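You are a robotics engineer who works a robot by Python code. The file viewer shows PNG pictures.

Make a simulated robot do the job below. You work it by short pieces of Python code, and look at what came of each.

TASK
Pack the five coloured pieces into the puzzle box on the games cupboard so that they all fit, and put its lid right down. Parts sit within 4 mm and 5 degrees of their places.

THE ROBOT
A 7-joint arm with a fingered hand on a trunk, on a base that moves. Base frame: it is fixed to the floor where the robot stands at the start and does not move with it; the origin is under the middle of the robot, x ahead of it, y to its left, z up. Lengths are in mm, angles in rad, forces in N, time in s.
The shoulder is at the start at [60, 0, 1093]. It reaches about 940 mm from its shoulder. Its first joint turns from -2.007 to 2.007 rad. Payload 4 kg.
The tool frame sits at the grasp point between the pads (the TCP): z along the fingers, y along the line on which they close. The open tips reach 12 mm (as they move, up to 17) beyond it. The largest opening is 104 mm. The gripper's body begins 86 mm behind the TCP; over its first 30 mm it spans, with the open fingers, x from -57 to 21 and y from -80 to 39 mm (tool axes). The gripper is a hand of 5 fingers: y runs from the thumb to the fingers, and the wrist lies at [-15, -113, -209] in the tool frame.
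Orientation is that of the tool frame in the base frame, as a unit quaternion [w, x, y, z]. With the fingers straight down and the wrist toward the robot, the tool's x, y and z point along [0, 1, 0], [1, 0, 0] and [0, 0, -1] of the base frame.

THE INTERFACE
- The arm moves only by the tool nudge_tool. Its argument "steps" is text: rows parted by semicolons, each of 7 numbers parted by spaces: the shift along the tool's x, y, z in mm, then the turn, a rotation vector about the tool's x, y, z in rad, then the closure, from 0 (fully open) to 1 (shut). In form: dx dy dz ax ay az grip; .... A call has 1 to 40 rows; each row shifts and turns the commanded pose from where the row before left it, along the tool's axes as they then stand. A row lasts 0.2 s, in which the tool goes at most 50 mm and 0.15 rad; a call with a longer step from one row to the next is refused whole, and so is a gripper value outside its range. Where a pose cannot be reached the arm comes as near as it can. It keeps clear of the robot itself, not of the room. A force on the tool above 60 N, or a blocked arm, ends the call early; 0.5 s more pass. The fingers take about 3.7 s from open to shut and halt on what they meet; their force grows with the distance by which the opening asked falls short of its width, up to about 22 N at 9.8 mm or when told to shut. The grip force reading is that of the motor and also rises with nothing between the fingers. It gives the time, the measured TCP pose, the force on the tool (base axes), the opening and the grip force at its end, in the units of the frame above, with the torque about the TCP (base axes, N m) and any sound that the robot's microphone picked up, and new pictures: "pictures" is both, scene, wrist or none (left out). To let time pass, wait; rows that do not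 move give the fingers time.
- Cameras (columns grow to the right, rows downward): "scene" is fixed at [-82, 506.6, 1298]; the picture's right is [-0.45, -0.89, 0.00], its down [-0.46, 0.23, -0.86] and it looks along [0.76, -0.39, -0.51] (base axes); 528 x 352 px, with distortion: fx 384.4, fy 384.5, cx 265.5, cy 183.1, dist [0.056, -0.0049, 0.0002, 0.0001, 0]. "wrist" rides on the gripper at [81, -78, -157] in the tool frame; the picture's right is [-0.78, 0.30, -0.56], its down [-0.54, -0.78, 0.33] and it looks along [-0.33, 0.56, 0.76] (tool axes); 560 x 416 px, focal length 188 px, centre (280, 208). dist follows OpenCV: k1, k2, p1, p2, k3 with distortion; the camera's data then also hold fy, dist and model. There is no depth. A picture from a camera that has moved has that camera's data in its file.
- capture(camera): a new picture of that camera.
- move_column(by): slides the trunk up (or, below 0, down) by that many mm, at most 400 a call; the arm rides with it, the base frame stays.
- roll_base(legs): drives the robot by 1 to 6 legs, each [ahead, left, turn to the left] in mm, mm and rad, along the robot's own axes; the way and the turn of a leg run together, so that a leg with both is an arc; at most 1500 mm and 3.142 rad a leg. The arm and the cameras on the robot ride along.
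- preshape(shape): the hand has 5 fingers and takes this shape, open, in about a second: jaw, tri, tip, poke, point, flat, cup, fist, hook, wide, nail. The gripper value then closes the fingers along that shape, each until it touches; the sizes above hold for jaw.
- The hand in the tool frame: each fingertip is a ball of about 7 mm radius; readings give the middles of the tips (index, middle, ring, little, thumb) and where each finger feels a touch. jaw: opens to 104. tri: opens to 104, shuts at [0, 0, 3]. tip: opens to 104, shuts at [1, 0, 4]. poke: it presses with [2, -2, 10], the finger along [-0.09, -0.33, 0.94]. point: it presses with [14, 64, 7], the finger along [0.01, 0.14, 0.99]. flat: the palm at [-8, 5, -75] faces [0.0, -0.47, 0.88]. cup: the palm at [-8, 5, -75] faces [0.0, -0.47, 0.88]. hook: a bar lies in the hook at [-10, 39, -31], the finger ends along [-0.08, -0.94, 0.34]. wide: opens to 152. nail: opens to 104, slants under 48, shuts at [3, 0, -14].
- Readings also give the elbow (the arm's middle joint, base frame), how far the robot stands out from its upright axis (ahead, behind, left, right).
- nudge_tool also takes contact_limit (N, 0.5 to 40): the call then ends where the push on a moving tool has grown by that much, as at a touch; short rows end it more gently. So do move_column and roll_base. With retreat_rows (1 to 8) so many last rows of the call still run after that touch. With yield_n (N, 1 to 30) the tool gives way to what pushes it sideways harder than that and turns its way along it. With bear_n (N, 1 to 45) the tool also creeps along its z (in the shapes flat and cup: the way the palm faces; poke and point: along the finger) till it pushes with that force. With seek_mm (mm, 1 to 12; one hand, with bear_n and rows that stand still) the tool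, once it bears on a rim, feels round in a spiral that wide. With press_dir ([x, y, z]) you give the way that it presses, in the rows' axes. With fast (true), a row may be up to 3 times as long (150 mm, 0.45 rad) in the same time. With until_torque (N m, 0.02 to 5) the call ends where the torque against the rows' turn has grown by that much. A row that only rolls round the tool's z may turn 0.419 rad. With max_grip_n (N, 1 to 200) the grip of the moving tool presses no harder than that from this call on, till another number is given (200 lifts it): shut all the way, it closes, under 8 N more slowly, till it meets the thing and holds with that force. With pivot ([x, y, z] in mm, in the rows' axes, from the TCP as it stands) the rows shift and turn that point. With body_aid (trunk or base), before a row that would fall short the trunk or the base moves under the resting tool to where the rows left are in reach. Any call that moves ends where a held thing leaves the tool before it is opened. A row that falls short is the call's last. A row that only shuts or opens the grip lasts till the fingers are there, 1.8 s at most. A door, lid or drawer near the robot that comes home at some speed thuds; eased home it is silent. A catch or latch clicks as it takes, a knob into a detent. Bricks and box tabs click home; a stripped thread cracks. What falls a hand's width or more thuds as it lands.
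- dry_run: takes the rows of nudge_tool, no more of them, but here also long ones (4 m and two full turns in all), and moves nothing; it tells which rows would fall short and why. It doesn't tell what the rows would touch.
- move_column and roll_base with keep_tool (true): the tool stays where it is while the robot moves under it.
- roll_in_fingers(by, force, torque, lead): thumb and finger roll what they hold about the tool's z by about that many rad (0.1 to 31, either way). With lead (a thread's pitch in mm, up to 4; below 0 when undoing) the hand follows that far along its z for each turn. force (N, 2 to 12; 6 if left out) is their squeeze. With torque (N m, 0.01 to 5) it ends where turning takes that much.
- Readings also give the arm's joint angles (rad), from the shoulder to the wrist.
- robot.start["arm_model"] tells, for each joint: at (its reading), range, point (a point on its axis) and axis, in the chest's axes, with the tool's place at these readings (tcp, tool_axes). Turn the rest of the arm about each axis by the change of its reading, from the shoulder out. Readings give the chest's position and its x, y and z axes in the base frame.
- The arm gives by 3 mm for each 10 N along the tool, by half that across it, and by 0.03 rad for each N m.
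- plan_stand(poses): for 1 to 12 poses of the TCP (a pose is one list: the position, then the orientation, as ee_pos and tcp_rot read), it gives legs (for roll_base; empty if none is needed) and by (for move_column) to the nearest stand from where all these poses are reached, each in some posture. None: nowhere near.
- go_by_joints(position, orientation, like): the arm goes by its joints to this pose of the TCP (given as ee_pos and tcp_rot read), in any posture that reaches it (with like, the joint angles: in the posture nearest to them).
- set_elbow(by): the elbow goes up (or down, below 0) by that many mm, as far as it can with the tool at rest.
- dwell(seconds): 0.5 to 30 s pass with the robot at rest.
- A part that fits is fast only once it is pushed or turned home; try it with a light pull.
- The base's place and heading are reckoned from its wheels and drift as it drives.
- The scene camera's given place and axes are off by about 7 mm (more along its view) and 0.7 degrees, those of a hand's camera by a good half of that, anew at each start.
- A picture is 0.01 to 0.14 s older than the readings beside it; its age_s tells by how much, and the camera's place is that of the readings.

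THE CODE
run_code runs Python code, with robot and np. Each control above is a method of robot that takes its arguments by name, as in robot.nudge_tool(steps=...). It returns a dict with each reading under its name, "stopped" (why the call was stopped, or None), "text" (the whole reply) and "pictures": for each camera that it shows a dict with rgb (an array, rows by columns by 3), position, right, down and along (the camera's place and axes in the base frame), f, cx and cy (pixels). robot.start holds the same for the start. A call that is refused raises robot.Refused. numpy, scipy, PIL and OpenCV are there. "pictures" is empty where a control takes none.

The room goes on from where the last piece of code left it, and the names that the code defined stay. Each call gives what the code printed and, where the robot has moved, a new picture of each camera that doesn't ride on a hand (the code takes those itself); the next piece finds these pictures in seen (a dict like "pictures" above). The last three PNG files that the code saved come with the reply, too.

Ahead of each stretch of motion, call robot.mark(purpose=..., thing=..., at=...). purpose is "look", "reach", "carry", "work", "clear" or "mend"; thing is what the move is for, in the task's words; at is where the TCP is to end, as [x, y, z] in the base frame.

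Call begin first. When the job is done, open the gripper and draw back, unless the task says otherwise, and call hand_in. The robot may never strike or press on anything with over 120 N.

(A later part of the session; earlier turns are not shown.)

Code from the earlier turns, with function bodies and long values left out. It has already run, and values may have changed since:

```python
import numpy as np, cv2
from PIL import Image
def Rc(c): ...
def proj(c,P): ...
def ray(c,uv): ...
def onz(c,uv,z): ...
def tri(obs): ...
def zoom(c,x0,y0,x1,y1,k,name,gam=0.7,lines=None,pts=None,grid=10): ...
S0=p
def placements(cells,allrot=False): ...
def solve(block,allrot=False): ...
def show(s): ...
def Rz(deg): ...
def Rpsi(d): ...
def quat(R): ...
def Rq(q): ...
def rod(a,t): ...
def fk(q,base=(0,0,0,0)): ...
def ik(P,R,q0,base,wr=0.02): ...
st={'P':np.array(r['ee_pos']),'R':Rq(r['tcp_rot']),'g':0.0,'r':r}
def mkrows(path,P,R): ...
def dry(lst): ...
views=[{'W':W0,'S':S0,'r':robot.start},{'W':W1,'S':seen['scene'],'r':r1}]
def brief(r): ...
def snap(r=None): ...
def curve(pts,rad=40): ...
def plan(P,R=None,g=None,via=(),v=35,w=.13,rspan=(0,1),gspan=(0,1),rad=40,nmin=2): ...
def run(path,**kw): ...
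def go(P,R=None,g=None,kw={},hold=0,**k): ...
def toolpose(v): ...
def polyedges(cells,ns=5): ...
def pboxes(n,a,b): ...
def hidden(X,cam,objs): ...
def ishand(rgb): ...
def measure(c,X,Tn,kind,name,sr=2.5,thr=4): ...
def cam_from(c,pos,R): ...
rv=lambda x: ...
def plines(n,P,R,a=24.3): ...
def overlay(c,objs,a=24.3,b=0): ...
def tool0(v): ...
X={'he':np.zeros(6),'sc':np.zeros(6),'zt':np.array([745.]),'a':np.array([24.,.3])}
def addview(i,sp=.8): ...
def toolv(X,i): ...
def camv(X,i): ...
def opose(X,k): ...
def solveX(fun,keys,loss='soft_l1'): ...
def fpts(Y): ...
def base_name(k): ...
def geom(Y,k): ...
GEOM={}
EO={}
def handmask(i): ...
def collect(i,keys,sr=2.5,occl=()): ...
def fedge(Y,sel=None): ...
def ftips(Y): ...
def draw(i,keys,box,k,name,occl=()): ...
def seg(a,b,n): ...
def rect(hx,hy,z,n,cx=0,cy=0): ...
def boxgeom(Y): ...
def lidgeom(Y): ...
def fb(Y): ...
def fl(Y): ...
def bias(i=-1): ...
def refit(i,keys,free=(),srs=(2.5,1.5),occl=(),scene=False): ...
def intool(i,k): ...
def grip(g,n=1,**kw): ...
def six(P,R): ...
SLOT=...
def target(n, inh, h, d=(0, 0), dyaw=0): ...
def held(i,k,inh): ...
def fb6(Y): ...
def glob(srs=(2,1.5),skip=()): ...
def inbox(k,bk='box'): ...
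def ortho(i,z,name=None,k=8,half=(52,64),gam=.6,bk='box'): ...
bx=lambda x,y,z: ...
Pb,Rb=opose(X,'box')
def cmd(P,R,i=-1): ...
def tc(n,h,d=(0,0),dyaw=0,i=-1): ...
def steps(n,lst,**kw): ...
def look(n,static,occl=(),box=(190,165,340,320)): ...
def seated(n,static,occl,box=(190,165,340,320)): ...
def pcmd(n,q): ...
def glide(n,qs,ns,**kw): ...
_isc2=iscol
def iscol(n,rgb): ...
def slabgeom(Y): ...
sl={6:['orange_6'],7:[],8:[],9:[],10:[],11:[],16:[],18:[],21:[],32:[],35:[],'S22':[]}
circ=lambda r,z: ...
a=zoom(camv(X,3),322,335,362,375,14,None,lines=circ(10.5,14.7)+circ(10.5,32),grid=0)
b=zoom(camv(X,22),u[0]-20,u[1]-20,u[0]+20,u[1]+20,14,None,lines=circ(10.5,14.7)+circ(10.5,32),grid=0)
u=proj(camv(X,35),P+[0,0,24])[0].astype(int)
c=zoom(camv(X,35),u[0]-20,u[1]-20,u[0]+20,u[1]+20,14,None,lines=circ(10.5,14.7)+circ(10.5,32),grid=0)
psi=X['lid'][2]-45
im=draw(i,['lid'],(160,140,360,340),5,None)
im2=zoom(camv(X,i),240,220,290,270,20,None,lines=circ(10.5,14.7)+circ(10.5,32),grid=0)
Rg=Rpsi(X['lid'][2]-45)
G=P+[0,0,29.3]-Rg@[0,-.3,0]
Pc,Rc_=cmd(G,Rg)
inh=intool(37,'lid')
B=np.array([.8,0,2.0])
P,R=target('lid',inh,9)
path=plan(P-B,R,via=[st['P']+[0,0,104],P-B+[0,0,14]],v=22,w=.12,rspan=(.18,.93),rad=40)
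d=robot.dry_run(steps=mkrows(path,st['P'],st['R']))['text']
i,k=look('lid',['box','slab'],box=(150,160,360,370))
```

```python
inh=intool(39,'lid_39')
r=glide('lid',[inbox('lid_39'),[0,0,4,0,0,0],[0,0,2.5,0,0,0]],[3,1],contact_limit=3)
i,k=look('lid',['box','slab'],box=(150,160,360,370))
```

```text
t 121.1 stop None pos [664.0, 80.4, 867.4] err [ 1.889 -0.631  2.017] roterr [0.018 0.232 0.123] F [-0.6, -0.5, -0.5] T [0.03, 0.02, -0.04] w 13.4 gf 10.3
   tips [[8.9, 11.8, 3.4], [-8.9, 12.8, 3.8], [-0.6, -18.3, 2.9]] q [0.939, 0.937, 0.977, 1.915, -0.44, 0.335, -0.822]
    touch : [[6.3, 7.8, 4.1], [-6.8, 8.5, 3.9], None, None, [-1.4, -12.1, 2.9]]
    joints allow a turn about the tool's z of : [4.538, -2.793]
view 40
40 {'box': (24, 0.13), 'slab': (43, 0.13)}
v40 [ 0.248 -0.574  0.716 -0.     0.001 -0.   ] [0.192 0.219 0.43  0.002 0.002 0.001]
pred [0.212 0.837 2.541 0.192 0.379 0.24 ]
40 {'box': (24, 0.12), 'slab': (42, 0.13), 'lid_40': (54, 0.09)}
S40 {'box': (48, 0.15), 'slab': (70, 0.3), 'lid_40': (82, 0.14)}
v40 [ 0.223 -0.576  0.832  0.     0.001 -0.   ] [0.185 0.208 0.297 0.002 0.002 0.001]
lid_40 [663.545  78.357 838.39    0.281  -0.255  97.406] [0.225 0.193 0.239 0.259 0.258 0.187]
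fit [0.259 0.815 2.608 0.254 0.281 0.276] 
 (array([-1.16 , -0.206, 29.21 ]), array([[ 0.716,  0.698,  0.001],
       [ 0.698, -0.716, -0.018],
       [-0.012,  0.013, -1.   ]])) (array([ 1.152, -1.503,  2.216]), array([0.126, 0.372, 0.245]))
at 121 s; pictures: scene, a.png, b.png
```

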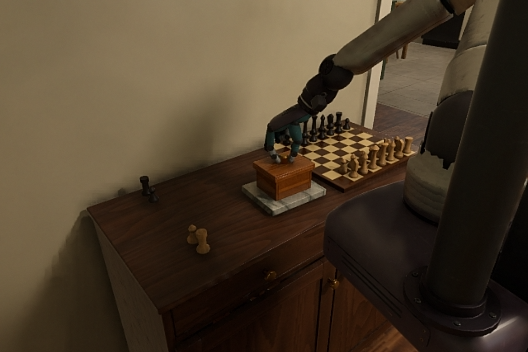

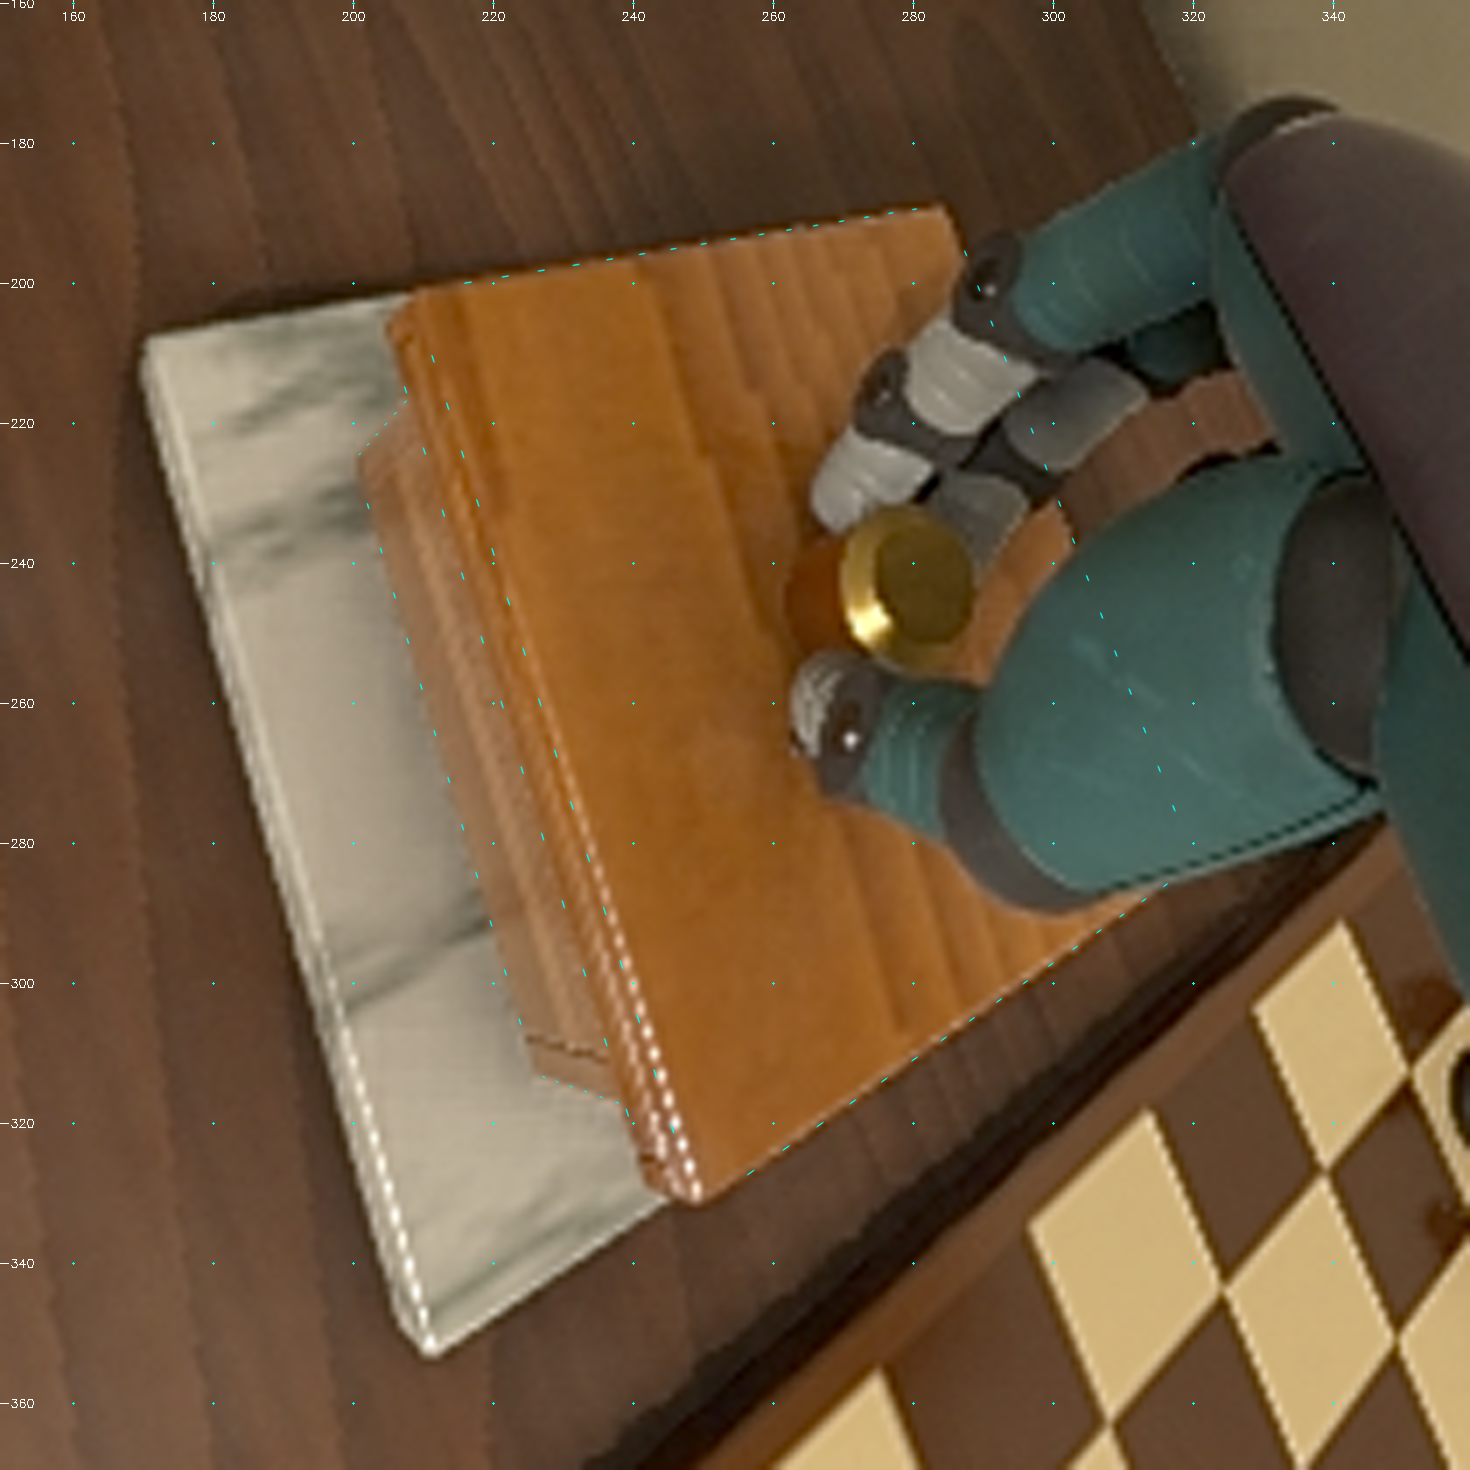

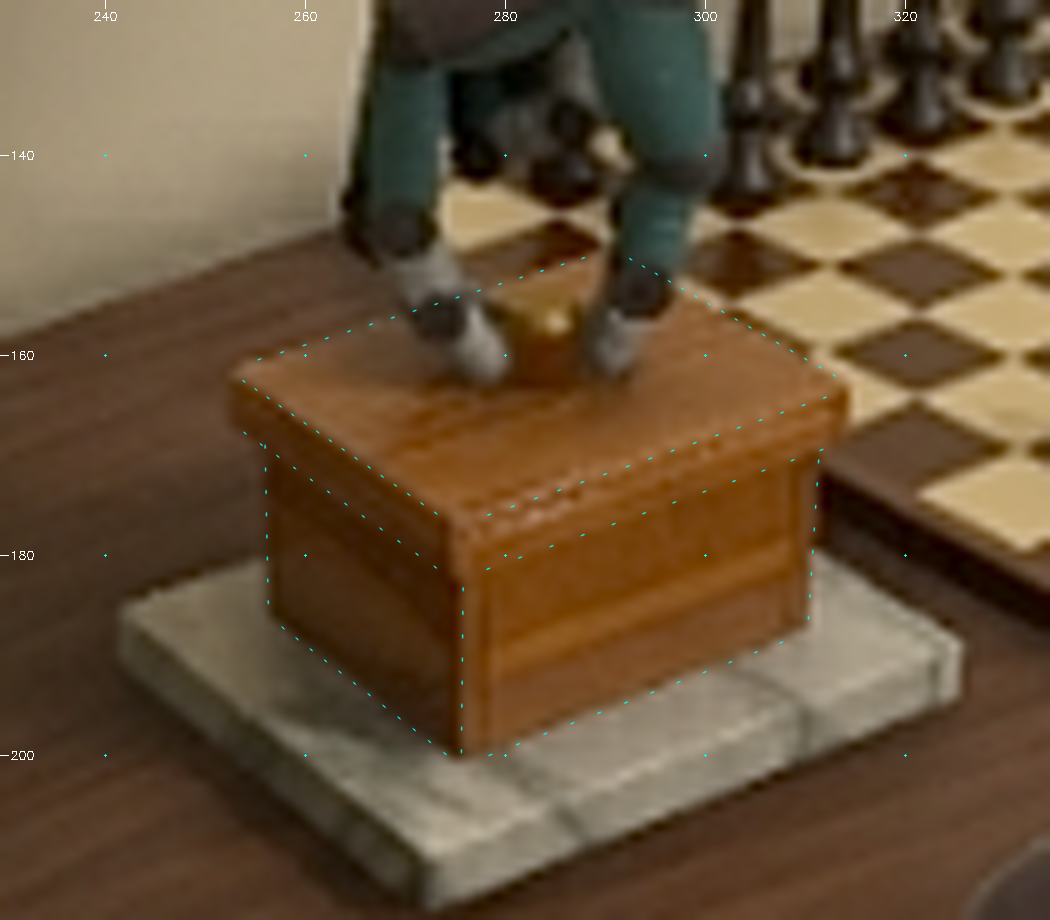

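```python
inh=intool(40,'lid_40')
r=glide('lid',[inbox('lid_40'),[0,.1,1.5,0,0,0.05],[0,.1,-3,0,0,0.05],[0,.1,-12,0,0,0.05]],[2,5,10],contact_limit=4)
i,k=look('lid',['box','slab'],box=(150,160,360,370))
```

```text
t 125.1 stop stopped in row 17: the force on the tool changed by as much as was asked; the commanded pose now lies on the row's line, as far along as the tool got pos [663.0, 79.9, 854.6] err [ 1.212 -0.502  3.832] roterr [0.121 0.22  0.498] F [0.8, 0.4, 1.1] T [0.03, -0.02, 0.0] w 13.1 gf 10.4
   tips [[8.9, 11.8, 3.4], [-8.6, 12.5, 4.3], [-0.6, -18.3, 2.9]] q [0.925, 0.956, 0.949, 1.918, -0.456, 0.3, -0.827]
    touch : [[5.7, 8.7, 4.4], [-6.7, 7.7, 4.1], None, None, [-1.6, -12.7, 3.5]]
    joints allow a turn about the tool's z of : [4.538, -2.967]
    stopped in row 17 : the force on the tool changed by as much as was asked; the commanded pose now lies on the row's line, as far along as the tool got
view 41
41 {'box': (19, 0.1), 'slab': (54, 0.12)}
v41 [ 0.859 -0.503  0.81  -0.001  0.001 -0.   ] [0.169 0.209 0.355 0.002 0.002 0.001]
pred [ -0.126  -0.145 -10.211   0.06   -0.118   0.22 ]
41 {'box': (20, 0.11), 'slab': (53, 0.12), 'lid_41': (54, 0.18)}
S41 {'box': (42, 0.15), 'slab': (72, 0.34), 'lid_41': (83, 0.14)}
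v41 [ 0.834 -0.555  0.804 -0.     0.    -0.   ] [0.162 0.195 0.267 0.002 0.002 0.001]
lid_41 [663.059  77.265 825.915  -0.441  -0.35   97.379] [0.239 0.181 0.231 0.272 0.252 0.199]
fit [-0.359 -0.208 -9.867  0.349 -0.441  0.246] 
 (array([-1.026, -0.382, 28.862]), array([[ 0.716,  0.698,  0.001],
       [ 0.698, -0.716, -0.025],
       [-0.017,  0.018, -1.   ]])) (array([-0.24 , -1.353,  0.167]), array([ 0.105,  0.017, -0.076]))
at 125 s; pictures: scene, a.png, b.png
```

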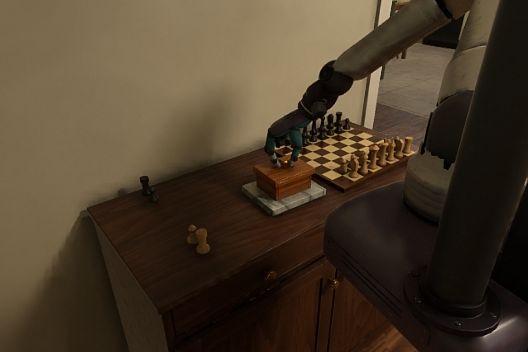

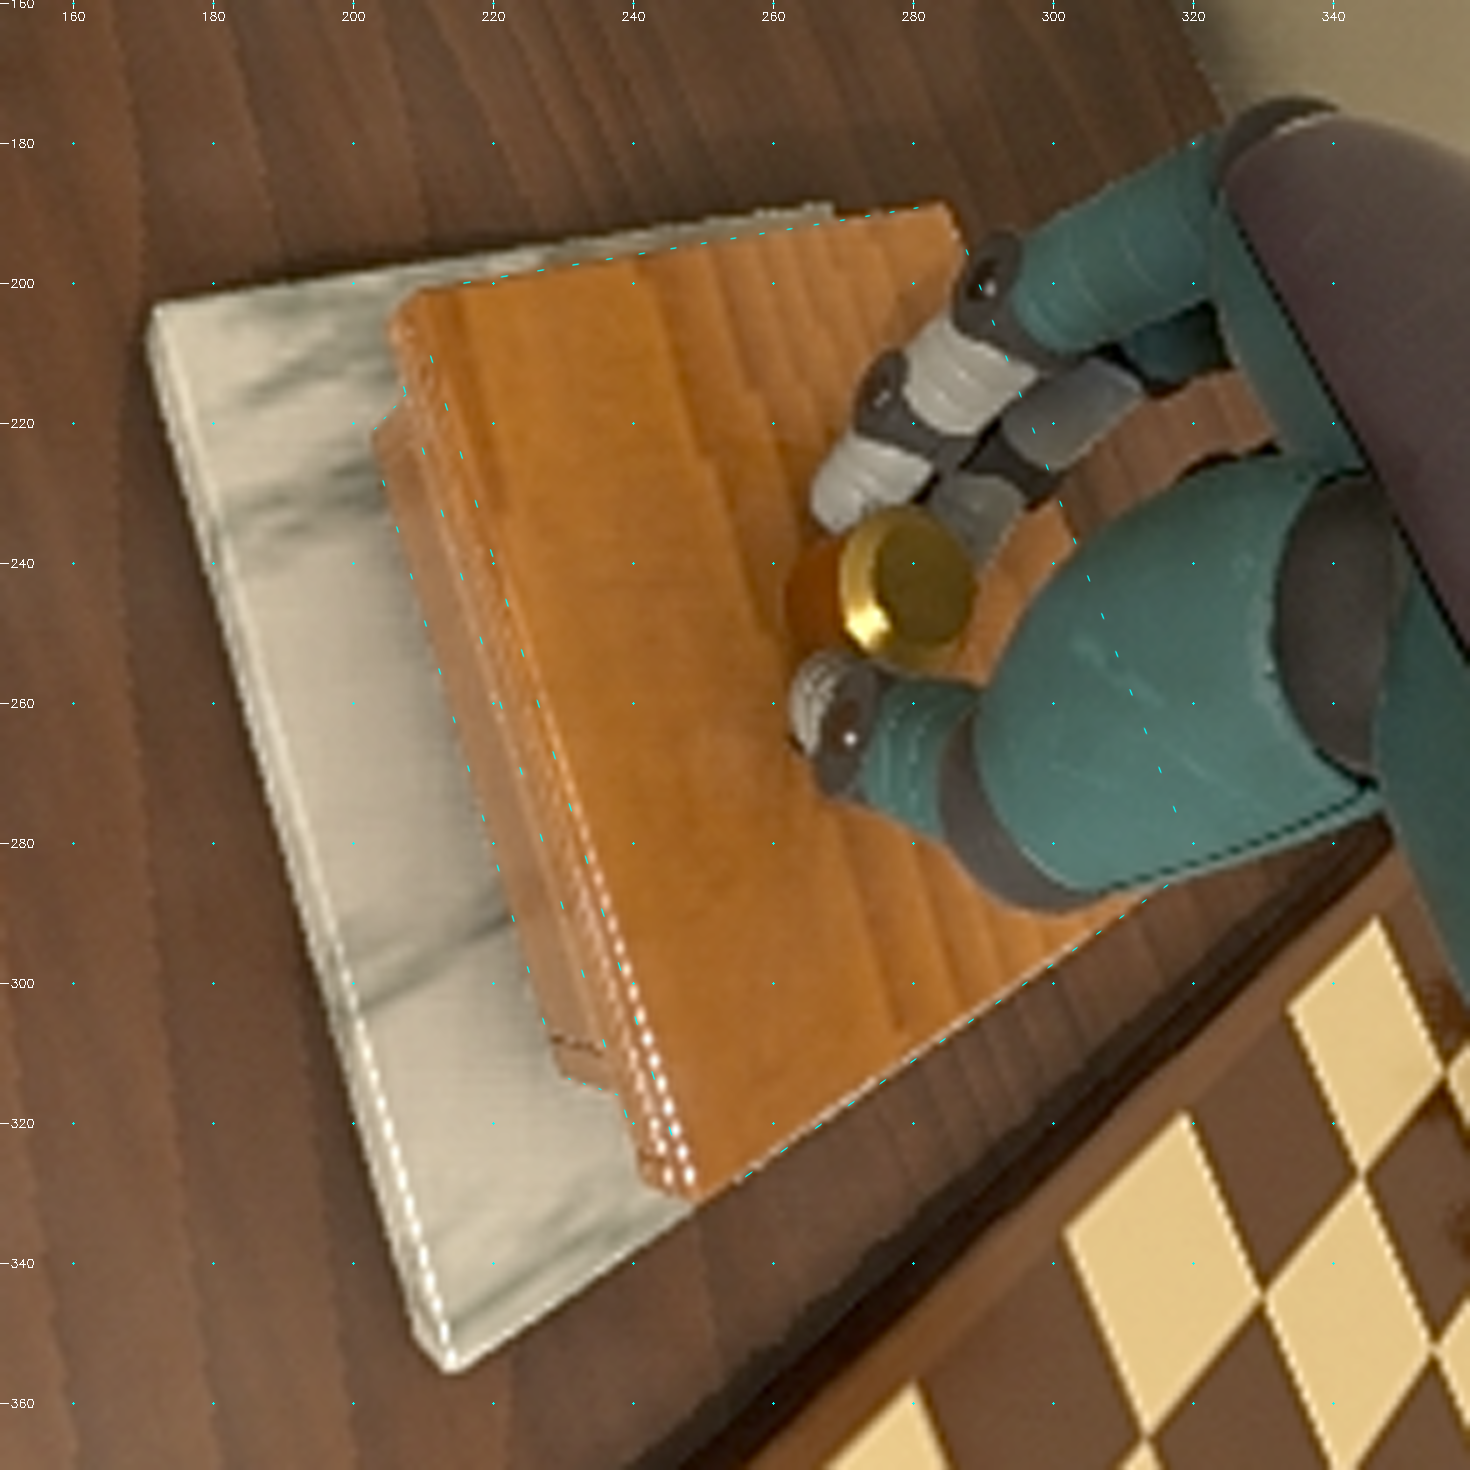

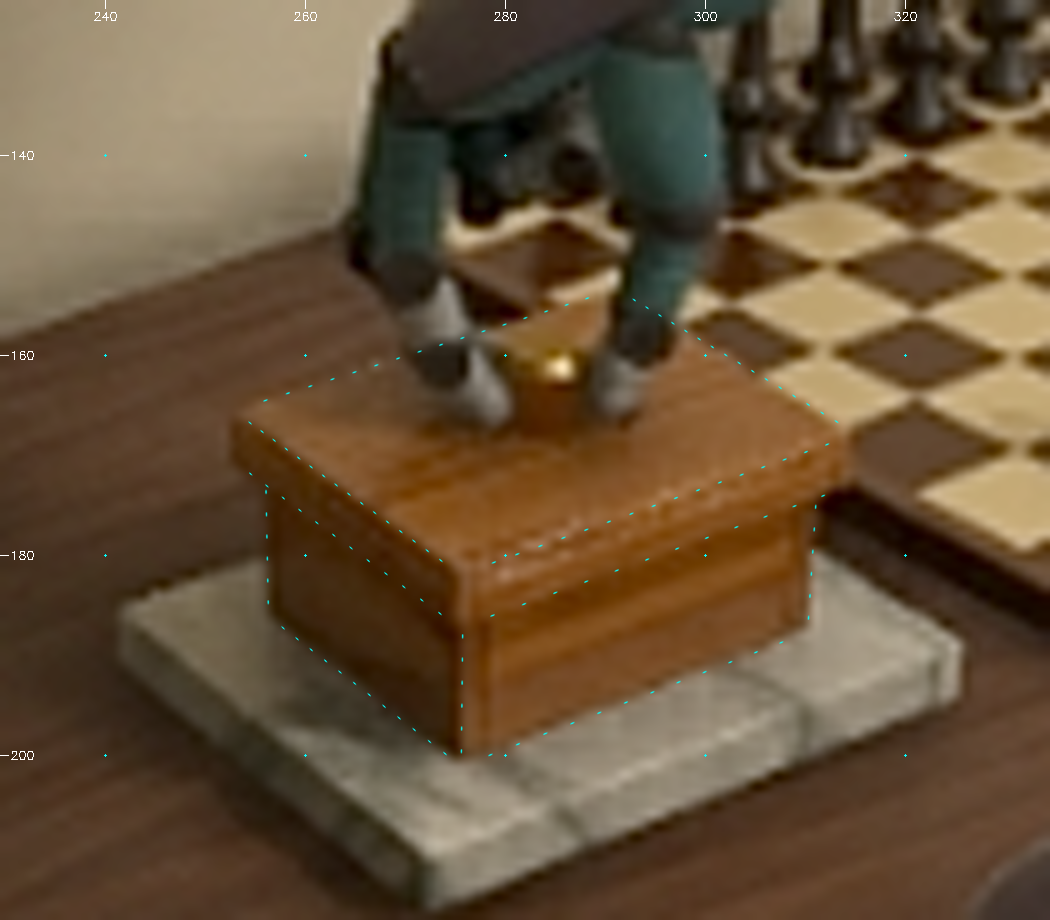

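```python
robot.mark(purpose='work',thing='lid',at=st['P'].round(1).tolist())
r=grip(1.0,4,bear_n=10)
st['P']=np.array(r['ee_pos']); st['R']=Rq(r['tcp_rot'])
v=snap(); i=len(views)-1; X['lid_on']=X['lid_41'].copy(); refit(i,['box','slab','lid_on'],free=['lid_on'],scene=True); print(inbox('lid_on'))
```

```text
t 126.1 stop None pos [663.1, 80.1, 854.4] err [ 0.1  0.2 -0.2] roterr [ 0.108 -0.038 -0.   ] F [-0.4, 0.2, 8.7] T [0.02, -0.04, 0.04] w 13.2 gf 10.3
   tips [[8.9, 11.8, 3.4], [-8.6, 12.5, 4.3], [-0.6, -18.3, 2.9]] q [0.922, 0.96, 0.948, 1.915, -0.457, 0.302, -0.829]
    mean force : [-0.2, 0.5, 6.72]
    touch : [[5.6, 11.1, 7.7], [-8.7, 8.7, 5.4], None, None, [0.2, -15.2, 5.1]]
    joints allow a turn about the tool's z of : [4.538, -2.967]
view 42
42 {'box': (21, 0.16), 'slab': (53, 0.17), 'lid_on': (53, 0.21)}
S42 {'box': (42, 0.16), 'slab': (72, 0.33), 'lid_on': (82, 0.19)}
v42 [ 0.806 -0.567  0.534  0.    -0.    -0.   ] [0.163 0.194 0.276 0.002 0.002 0.001]
lid_on [664.725  77.348 825.197  -0.573  -0.767  97.588] [0.265 0.183 0.244 0.303 0.26  0.212]
[  1.305  -0.333 -10.585   0.766  -0.573   0.45 ]
at 126 s; pictures: scene
```

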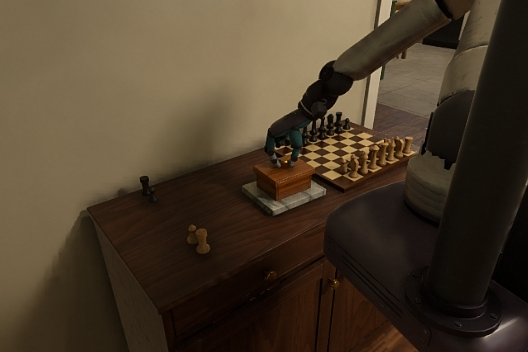

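```python
P0=st['P'].copy(); E=P0+[-70,-10,125]
robot.mark(purpose='clear',thing='lid',at=E.round(1).tolist())
r=run([(P0+[0,0,1.5],st['R'],.9),(P0+[0,0,2.4],st['R'],.82),(P0+[0,0,2.4],st['R'],.78),(P0+[0,0,3.6],st['R'],.72),(P0+[0,0,4.6],st['R'],.66),(P0+[0,0,5.6],st['R'],.6)])
assert r['grip_width']>34
go(E,g=.2,via=[P0+[0,0,60]],v=25,rad=25)
v=snap(); i=len(views)-1; X['lid_end']=X['lid_41'].copy(); refit(i,['box','slab'],occl=['lid_end'],srs=(3,2)); refit(i,['box','slab','lid_end'],free=['lid_end'],scene=True); print(inbox('lid_end'))
draw(i,['lid_end','box'],(150,120,350,320),5,'a.png')
Image.fromarray(np.vstack([zoom(S0,110,100,450,270,4,None,grid=0),zoom(v['S'],110,100,450,270,4,None,grid=0)])).save('b.png')
```

```text
t 128.4 stop None pos [663.5, 79.7, 855.4] err [ 0.4 -0.4 -4.6] roterr [-0.109  0.037 -0.146] F [-0.4, 0.1, -0.3] T [-0.02, 0.0, -0.02] w 43.5 gf 0.0
   tips [[9.3, 28.3, 3.4], [-8.7, 27.7, 3.8], [-0.1, -28.6, 2.6]] q [0.925, 0.953, 0.953, 1.916, -0.454, 0.307, -0.827]
    joints allow a turn about the tool's z of : [4.538, -2.967]
t 131.2 stop None pos [593.5, 71.2, 974.6] err [ 0.4  1.1 -4.8] roterr [-0.109  0.037 -0.146] F [-0.7, -0.3, 0.3] T [0.0, -0.02, -0.04] w 82.5 gf 0.1
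   tips [[9.0, 48.1, 3.3], [-8.7, 48.6, 3.8], [-0.3, -49.2, 4.1]] q [1.342, 0.686, 1.368, 2.1, -0.267, 0.517, -0.855]
    joints allow a turn about the tool's z of : [0.698, -2.967]
view 43
43 {'box': (21, 0.08), 'slab': (57, 0.18)}
v43 [ 0.488 -0.571  0.371 -0.001 -0.    -0.   ] [0.396 0.393 0.594 0.002 0.002 0.002]
43 {'box': (21, 0.08), 'slab': (57, 0.16), 'lid_end': (56, 0.21)}
S43 {'box': (42, 0.14), 'slab': (68, 0.29), 'lid_end': (84, 0.11)}
v43 [ 0.401 -0.58   0.553 -0.001 -0.    -0.   ] [0.38  0.384 0.536 0.002 0.002 0.002]
lid_end [663.058  77.075 825.778  -0.287  -0.486  97.734] [0.364 0.277 0.293 0.253 0.255 0.328]
[ -0.383  -0.397 -10.004   0.485  -0.287   0.601]
at 131 s; pictures: scene, a.png, b.png
```

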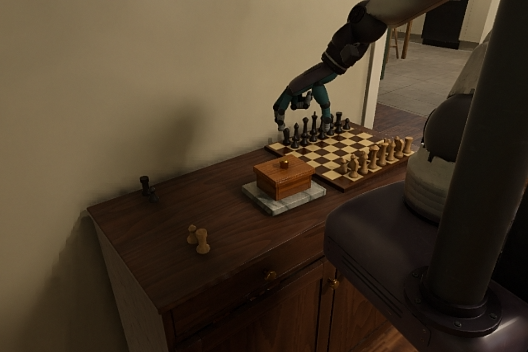

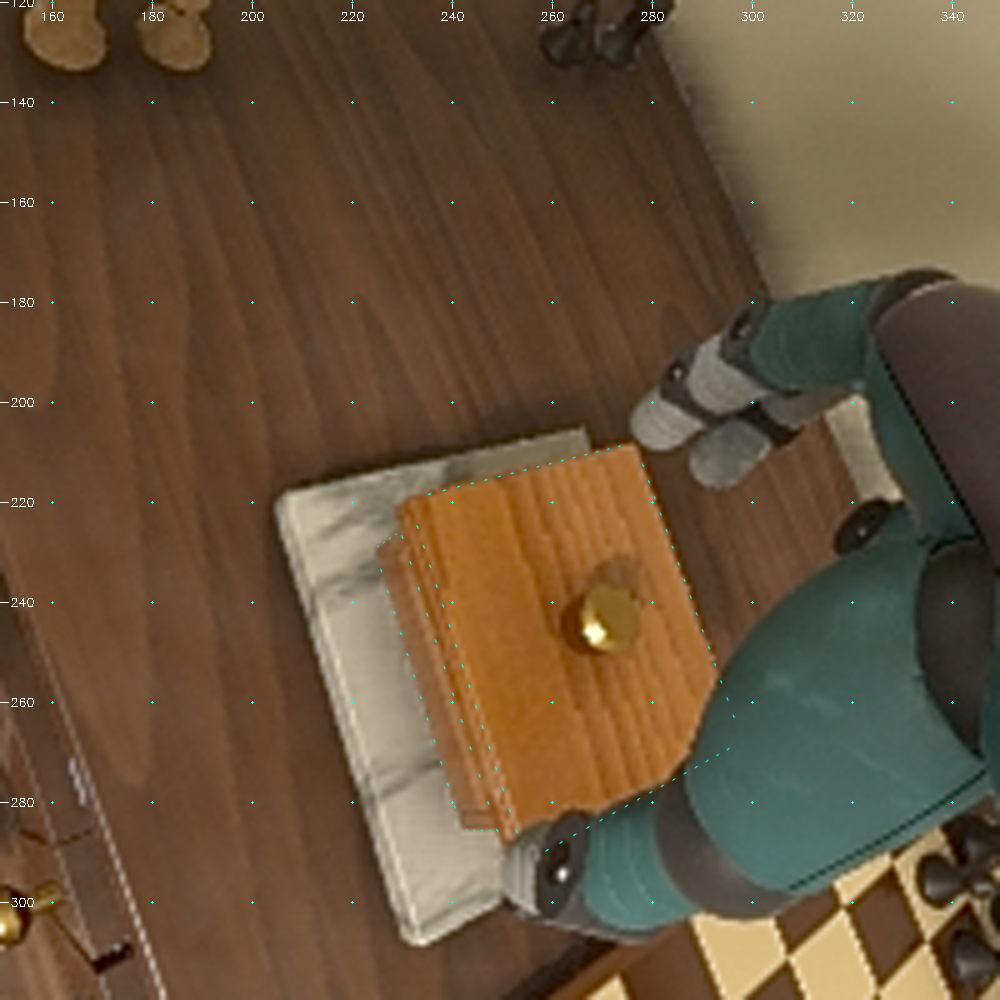

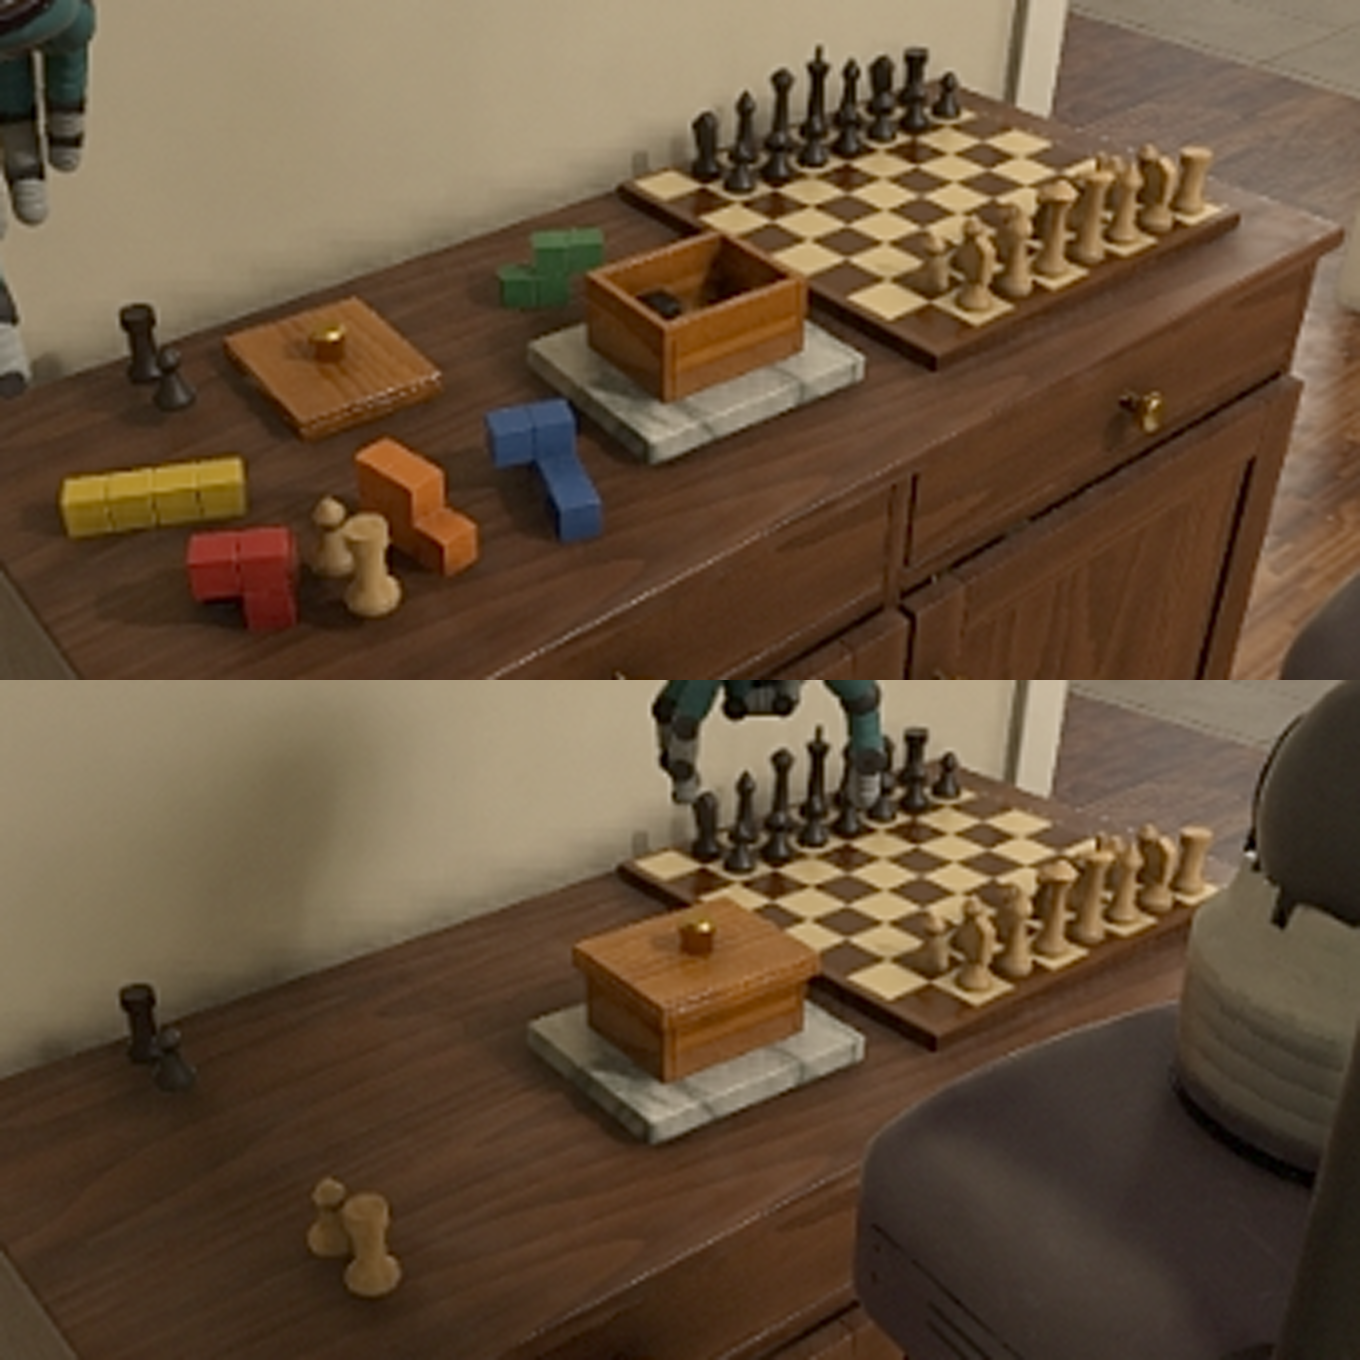

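Request:
hand_in()

```text
Handed in.
```

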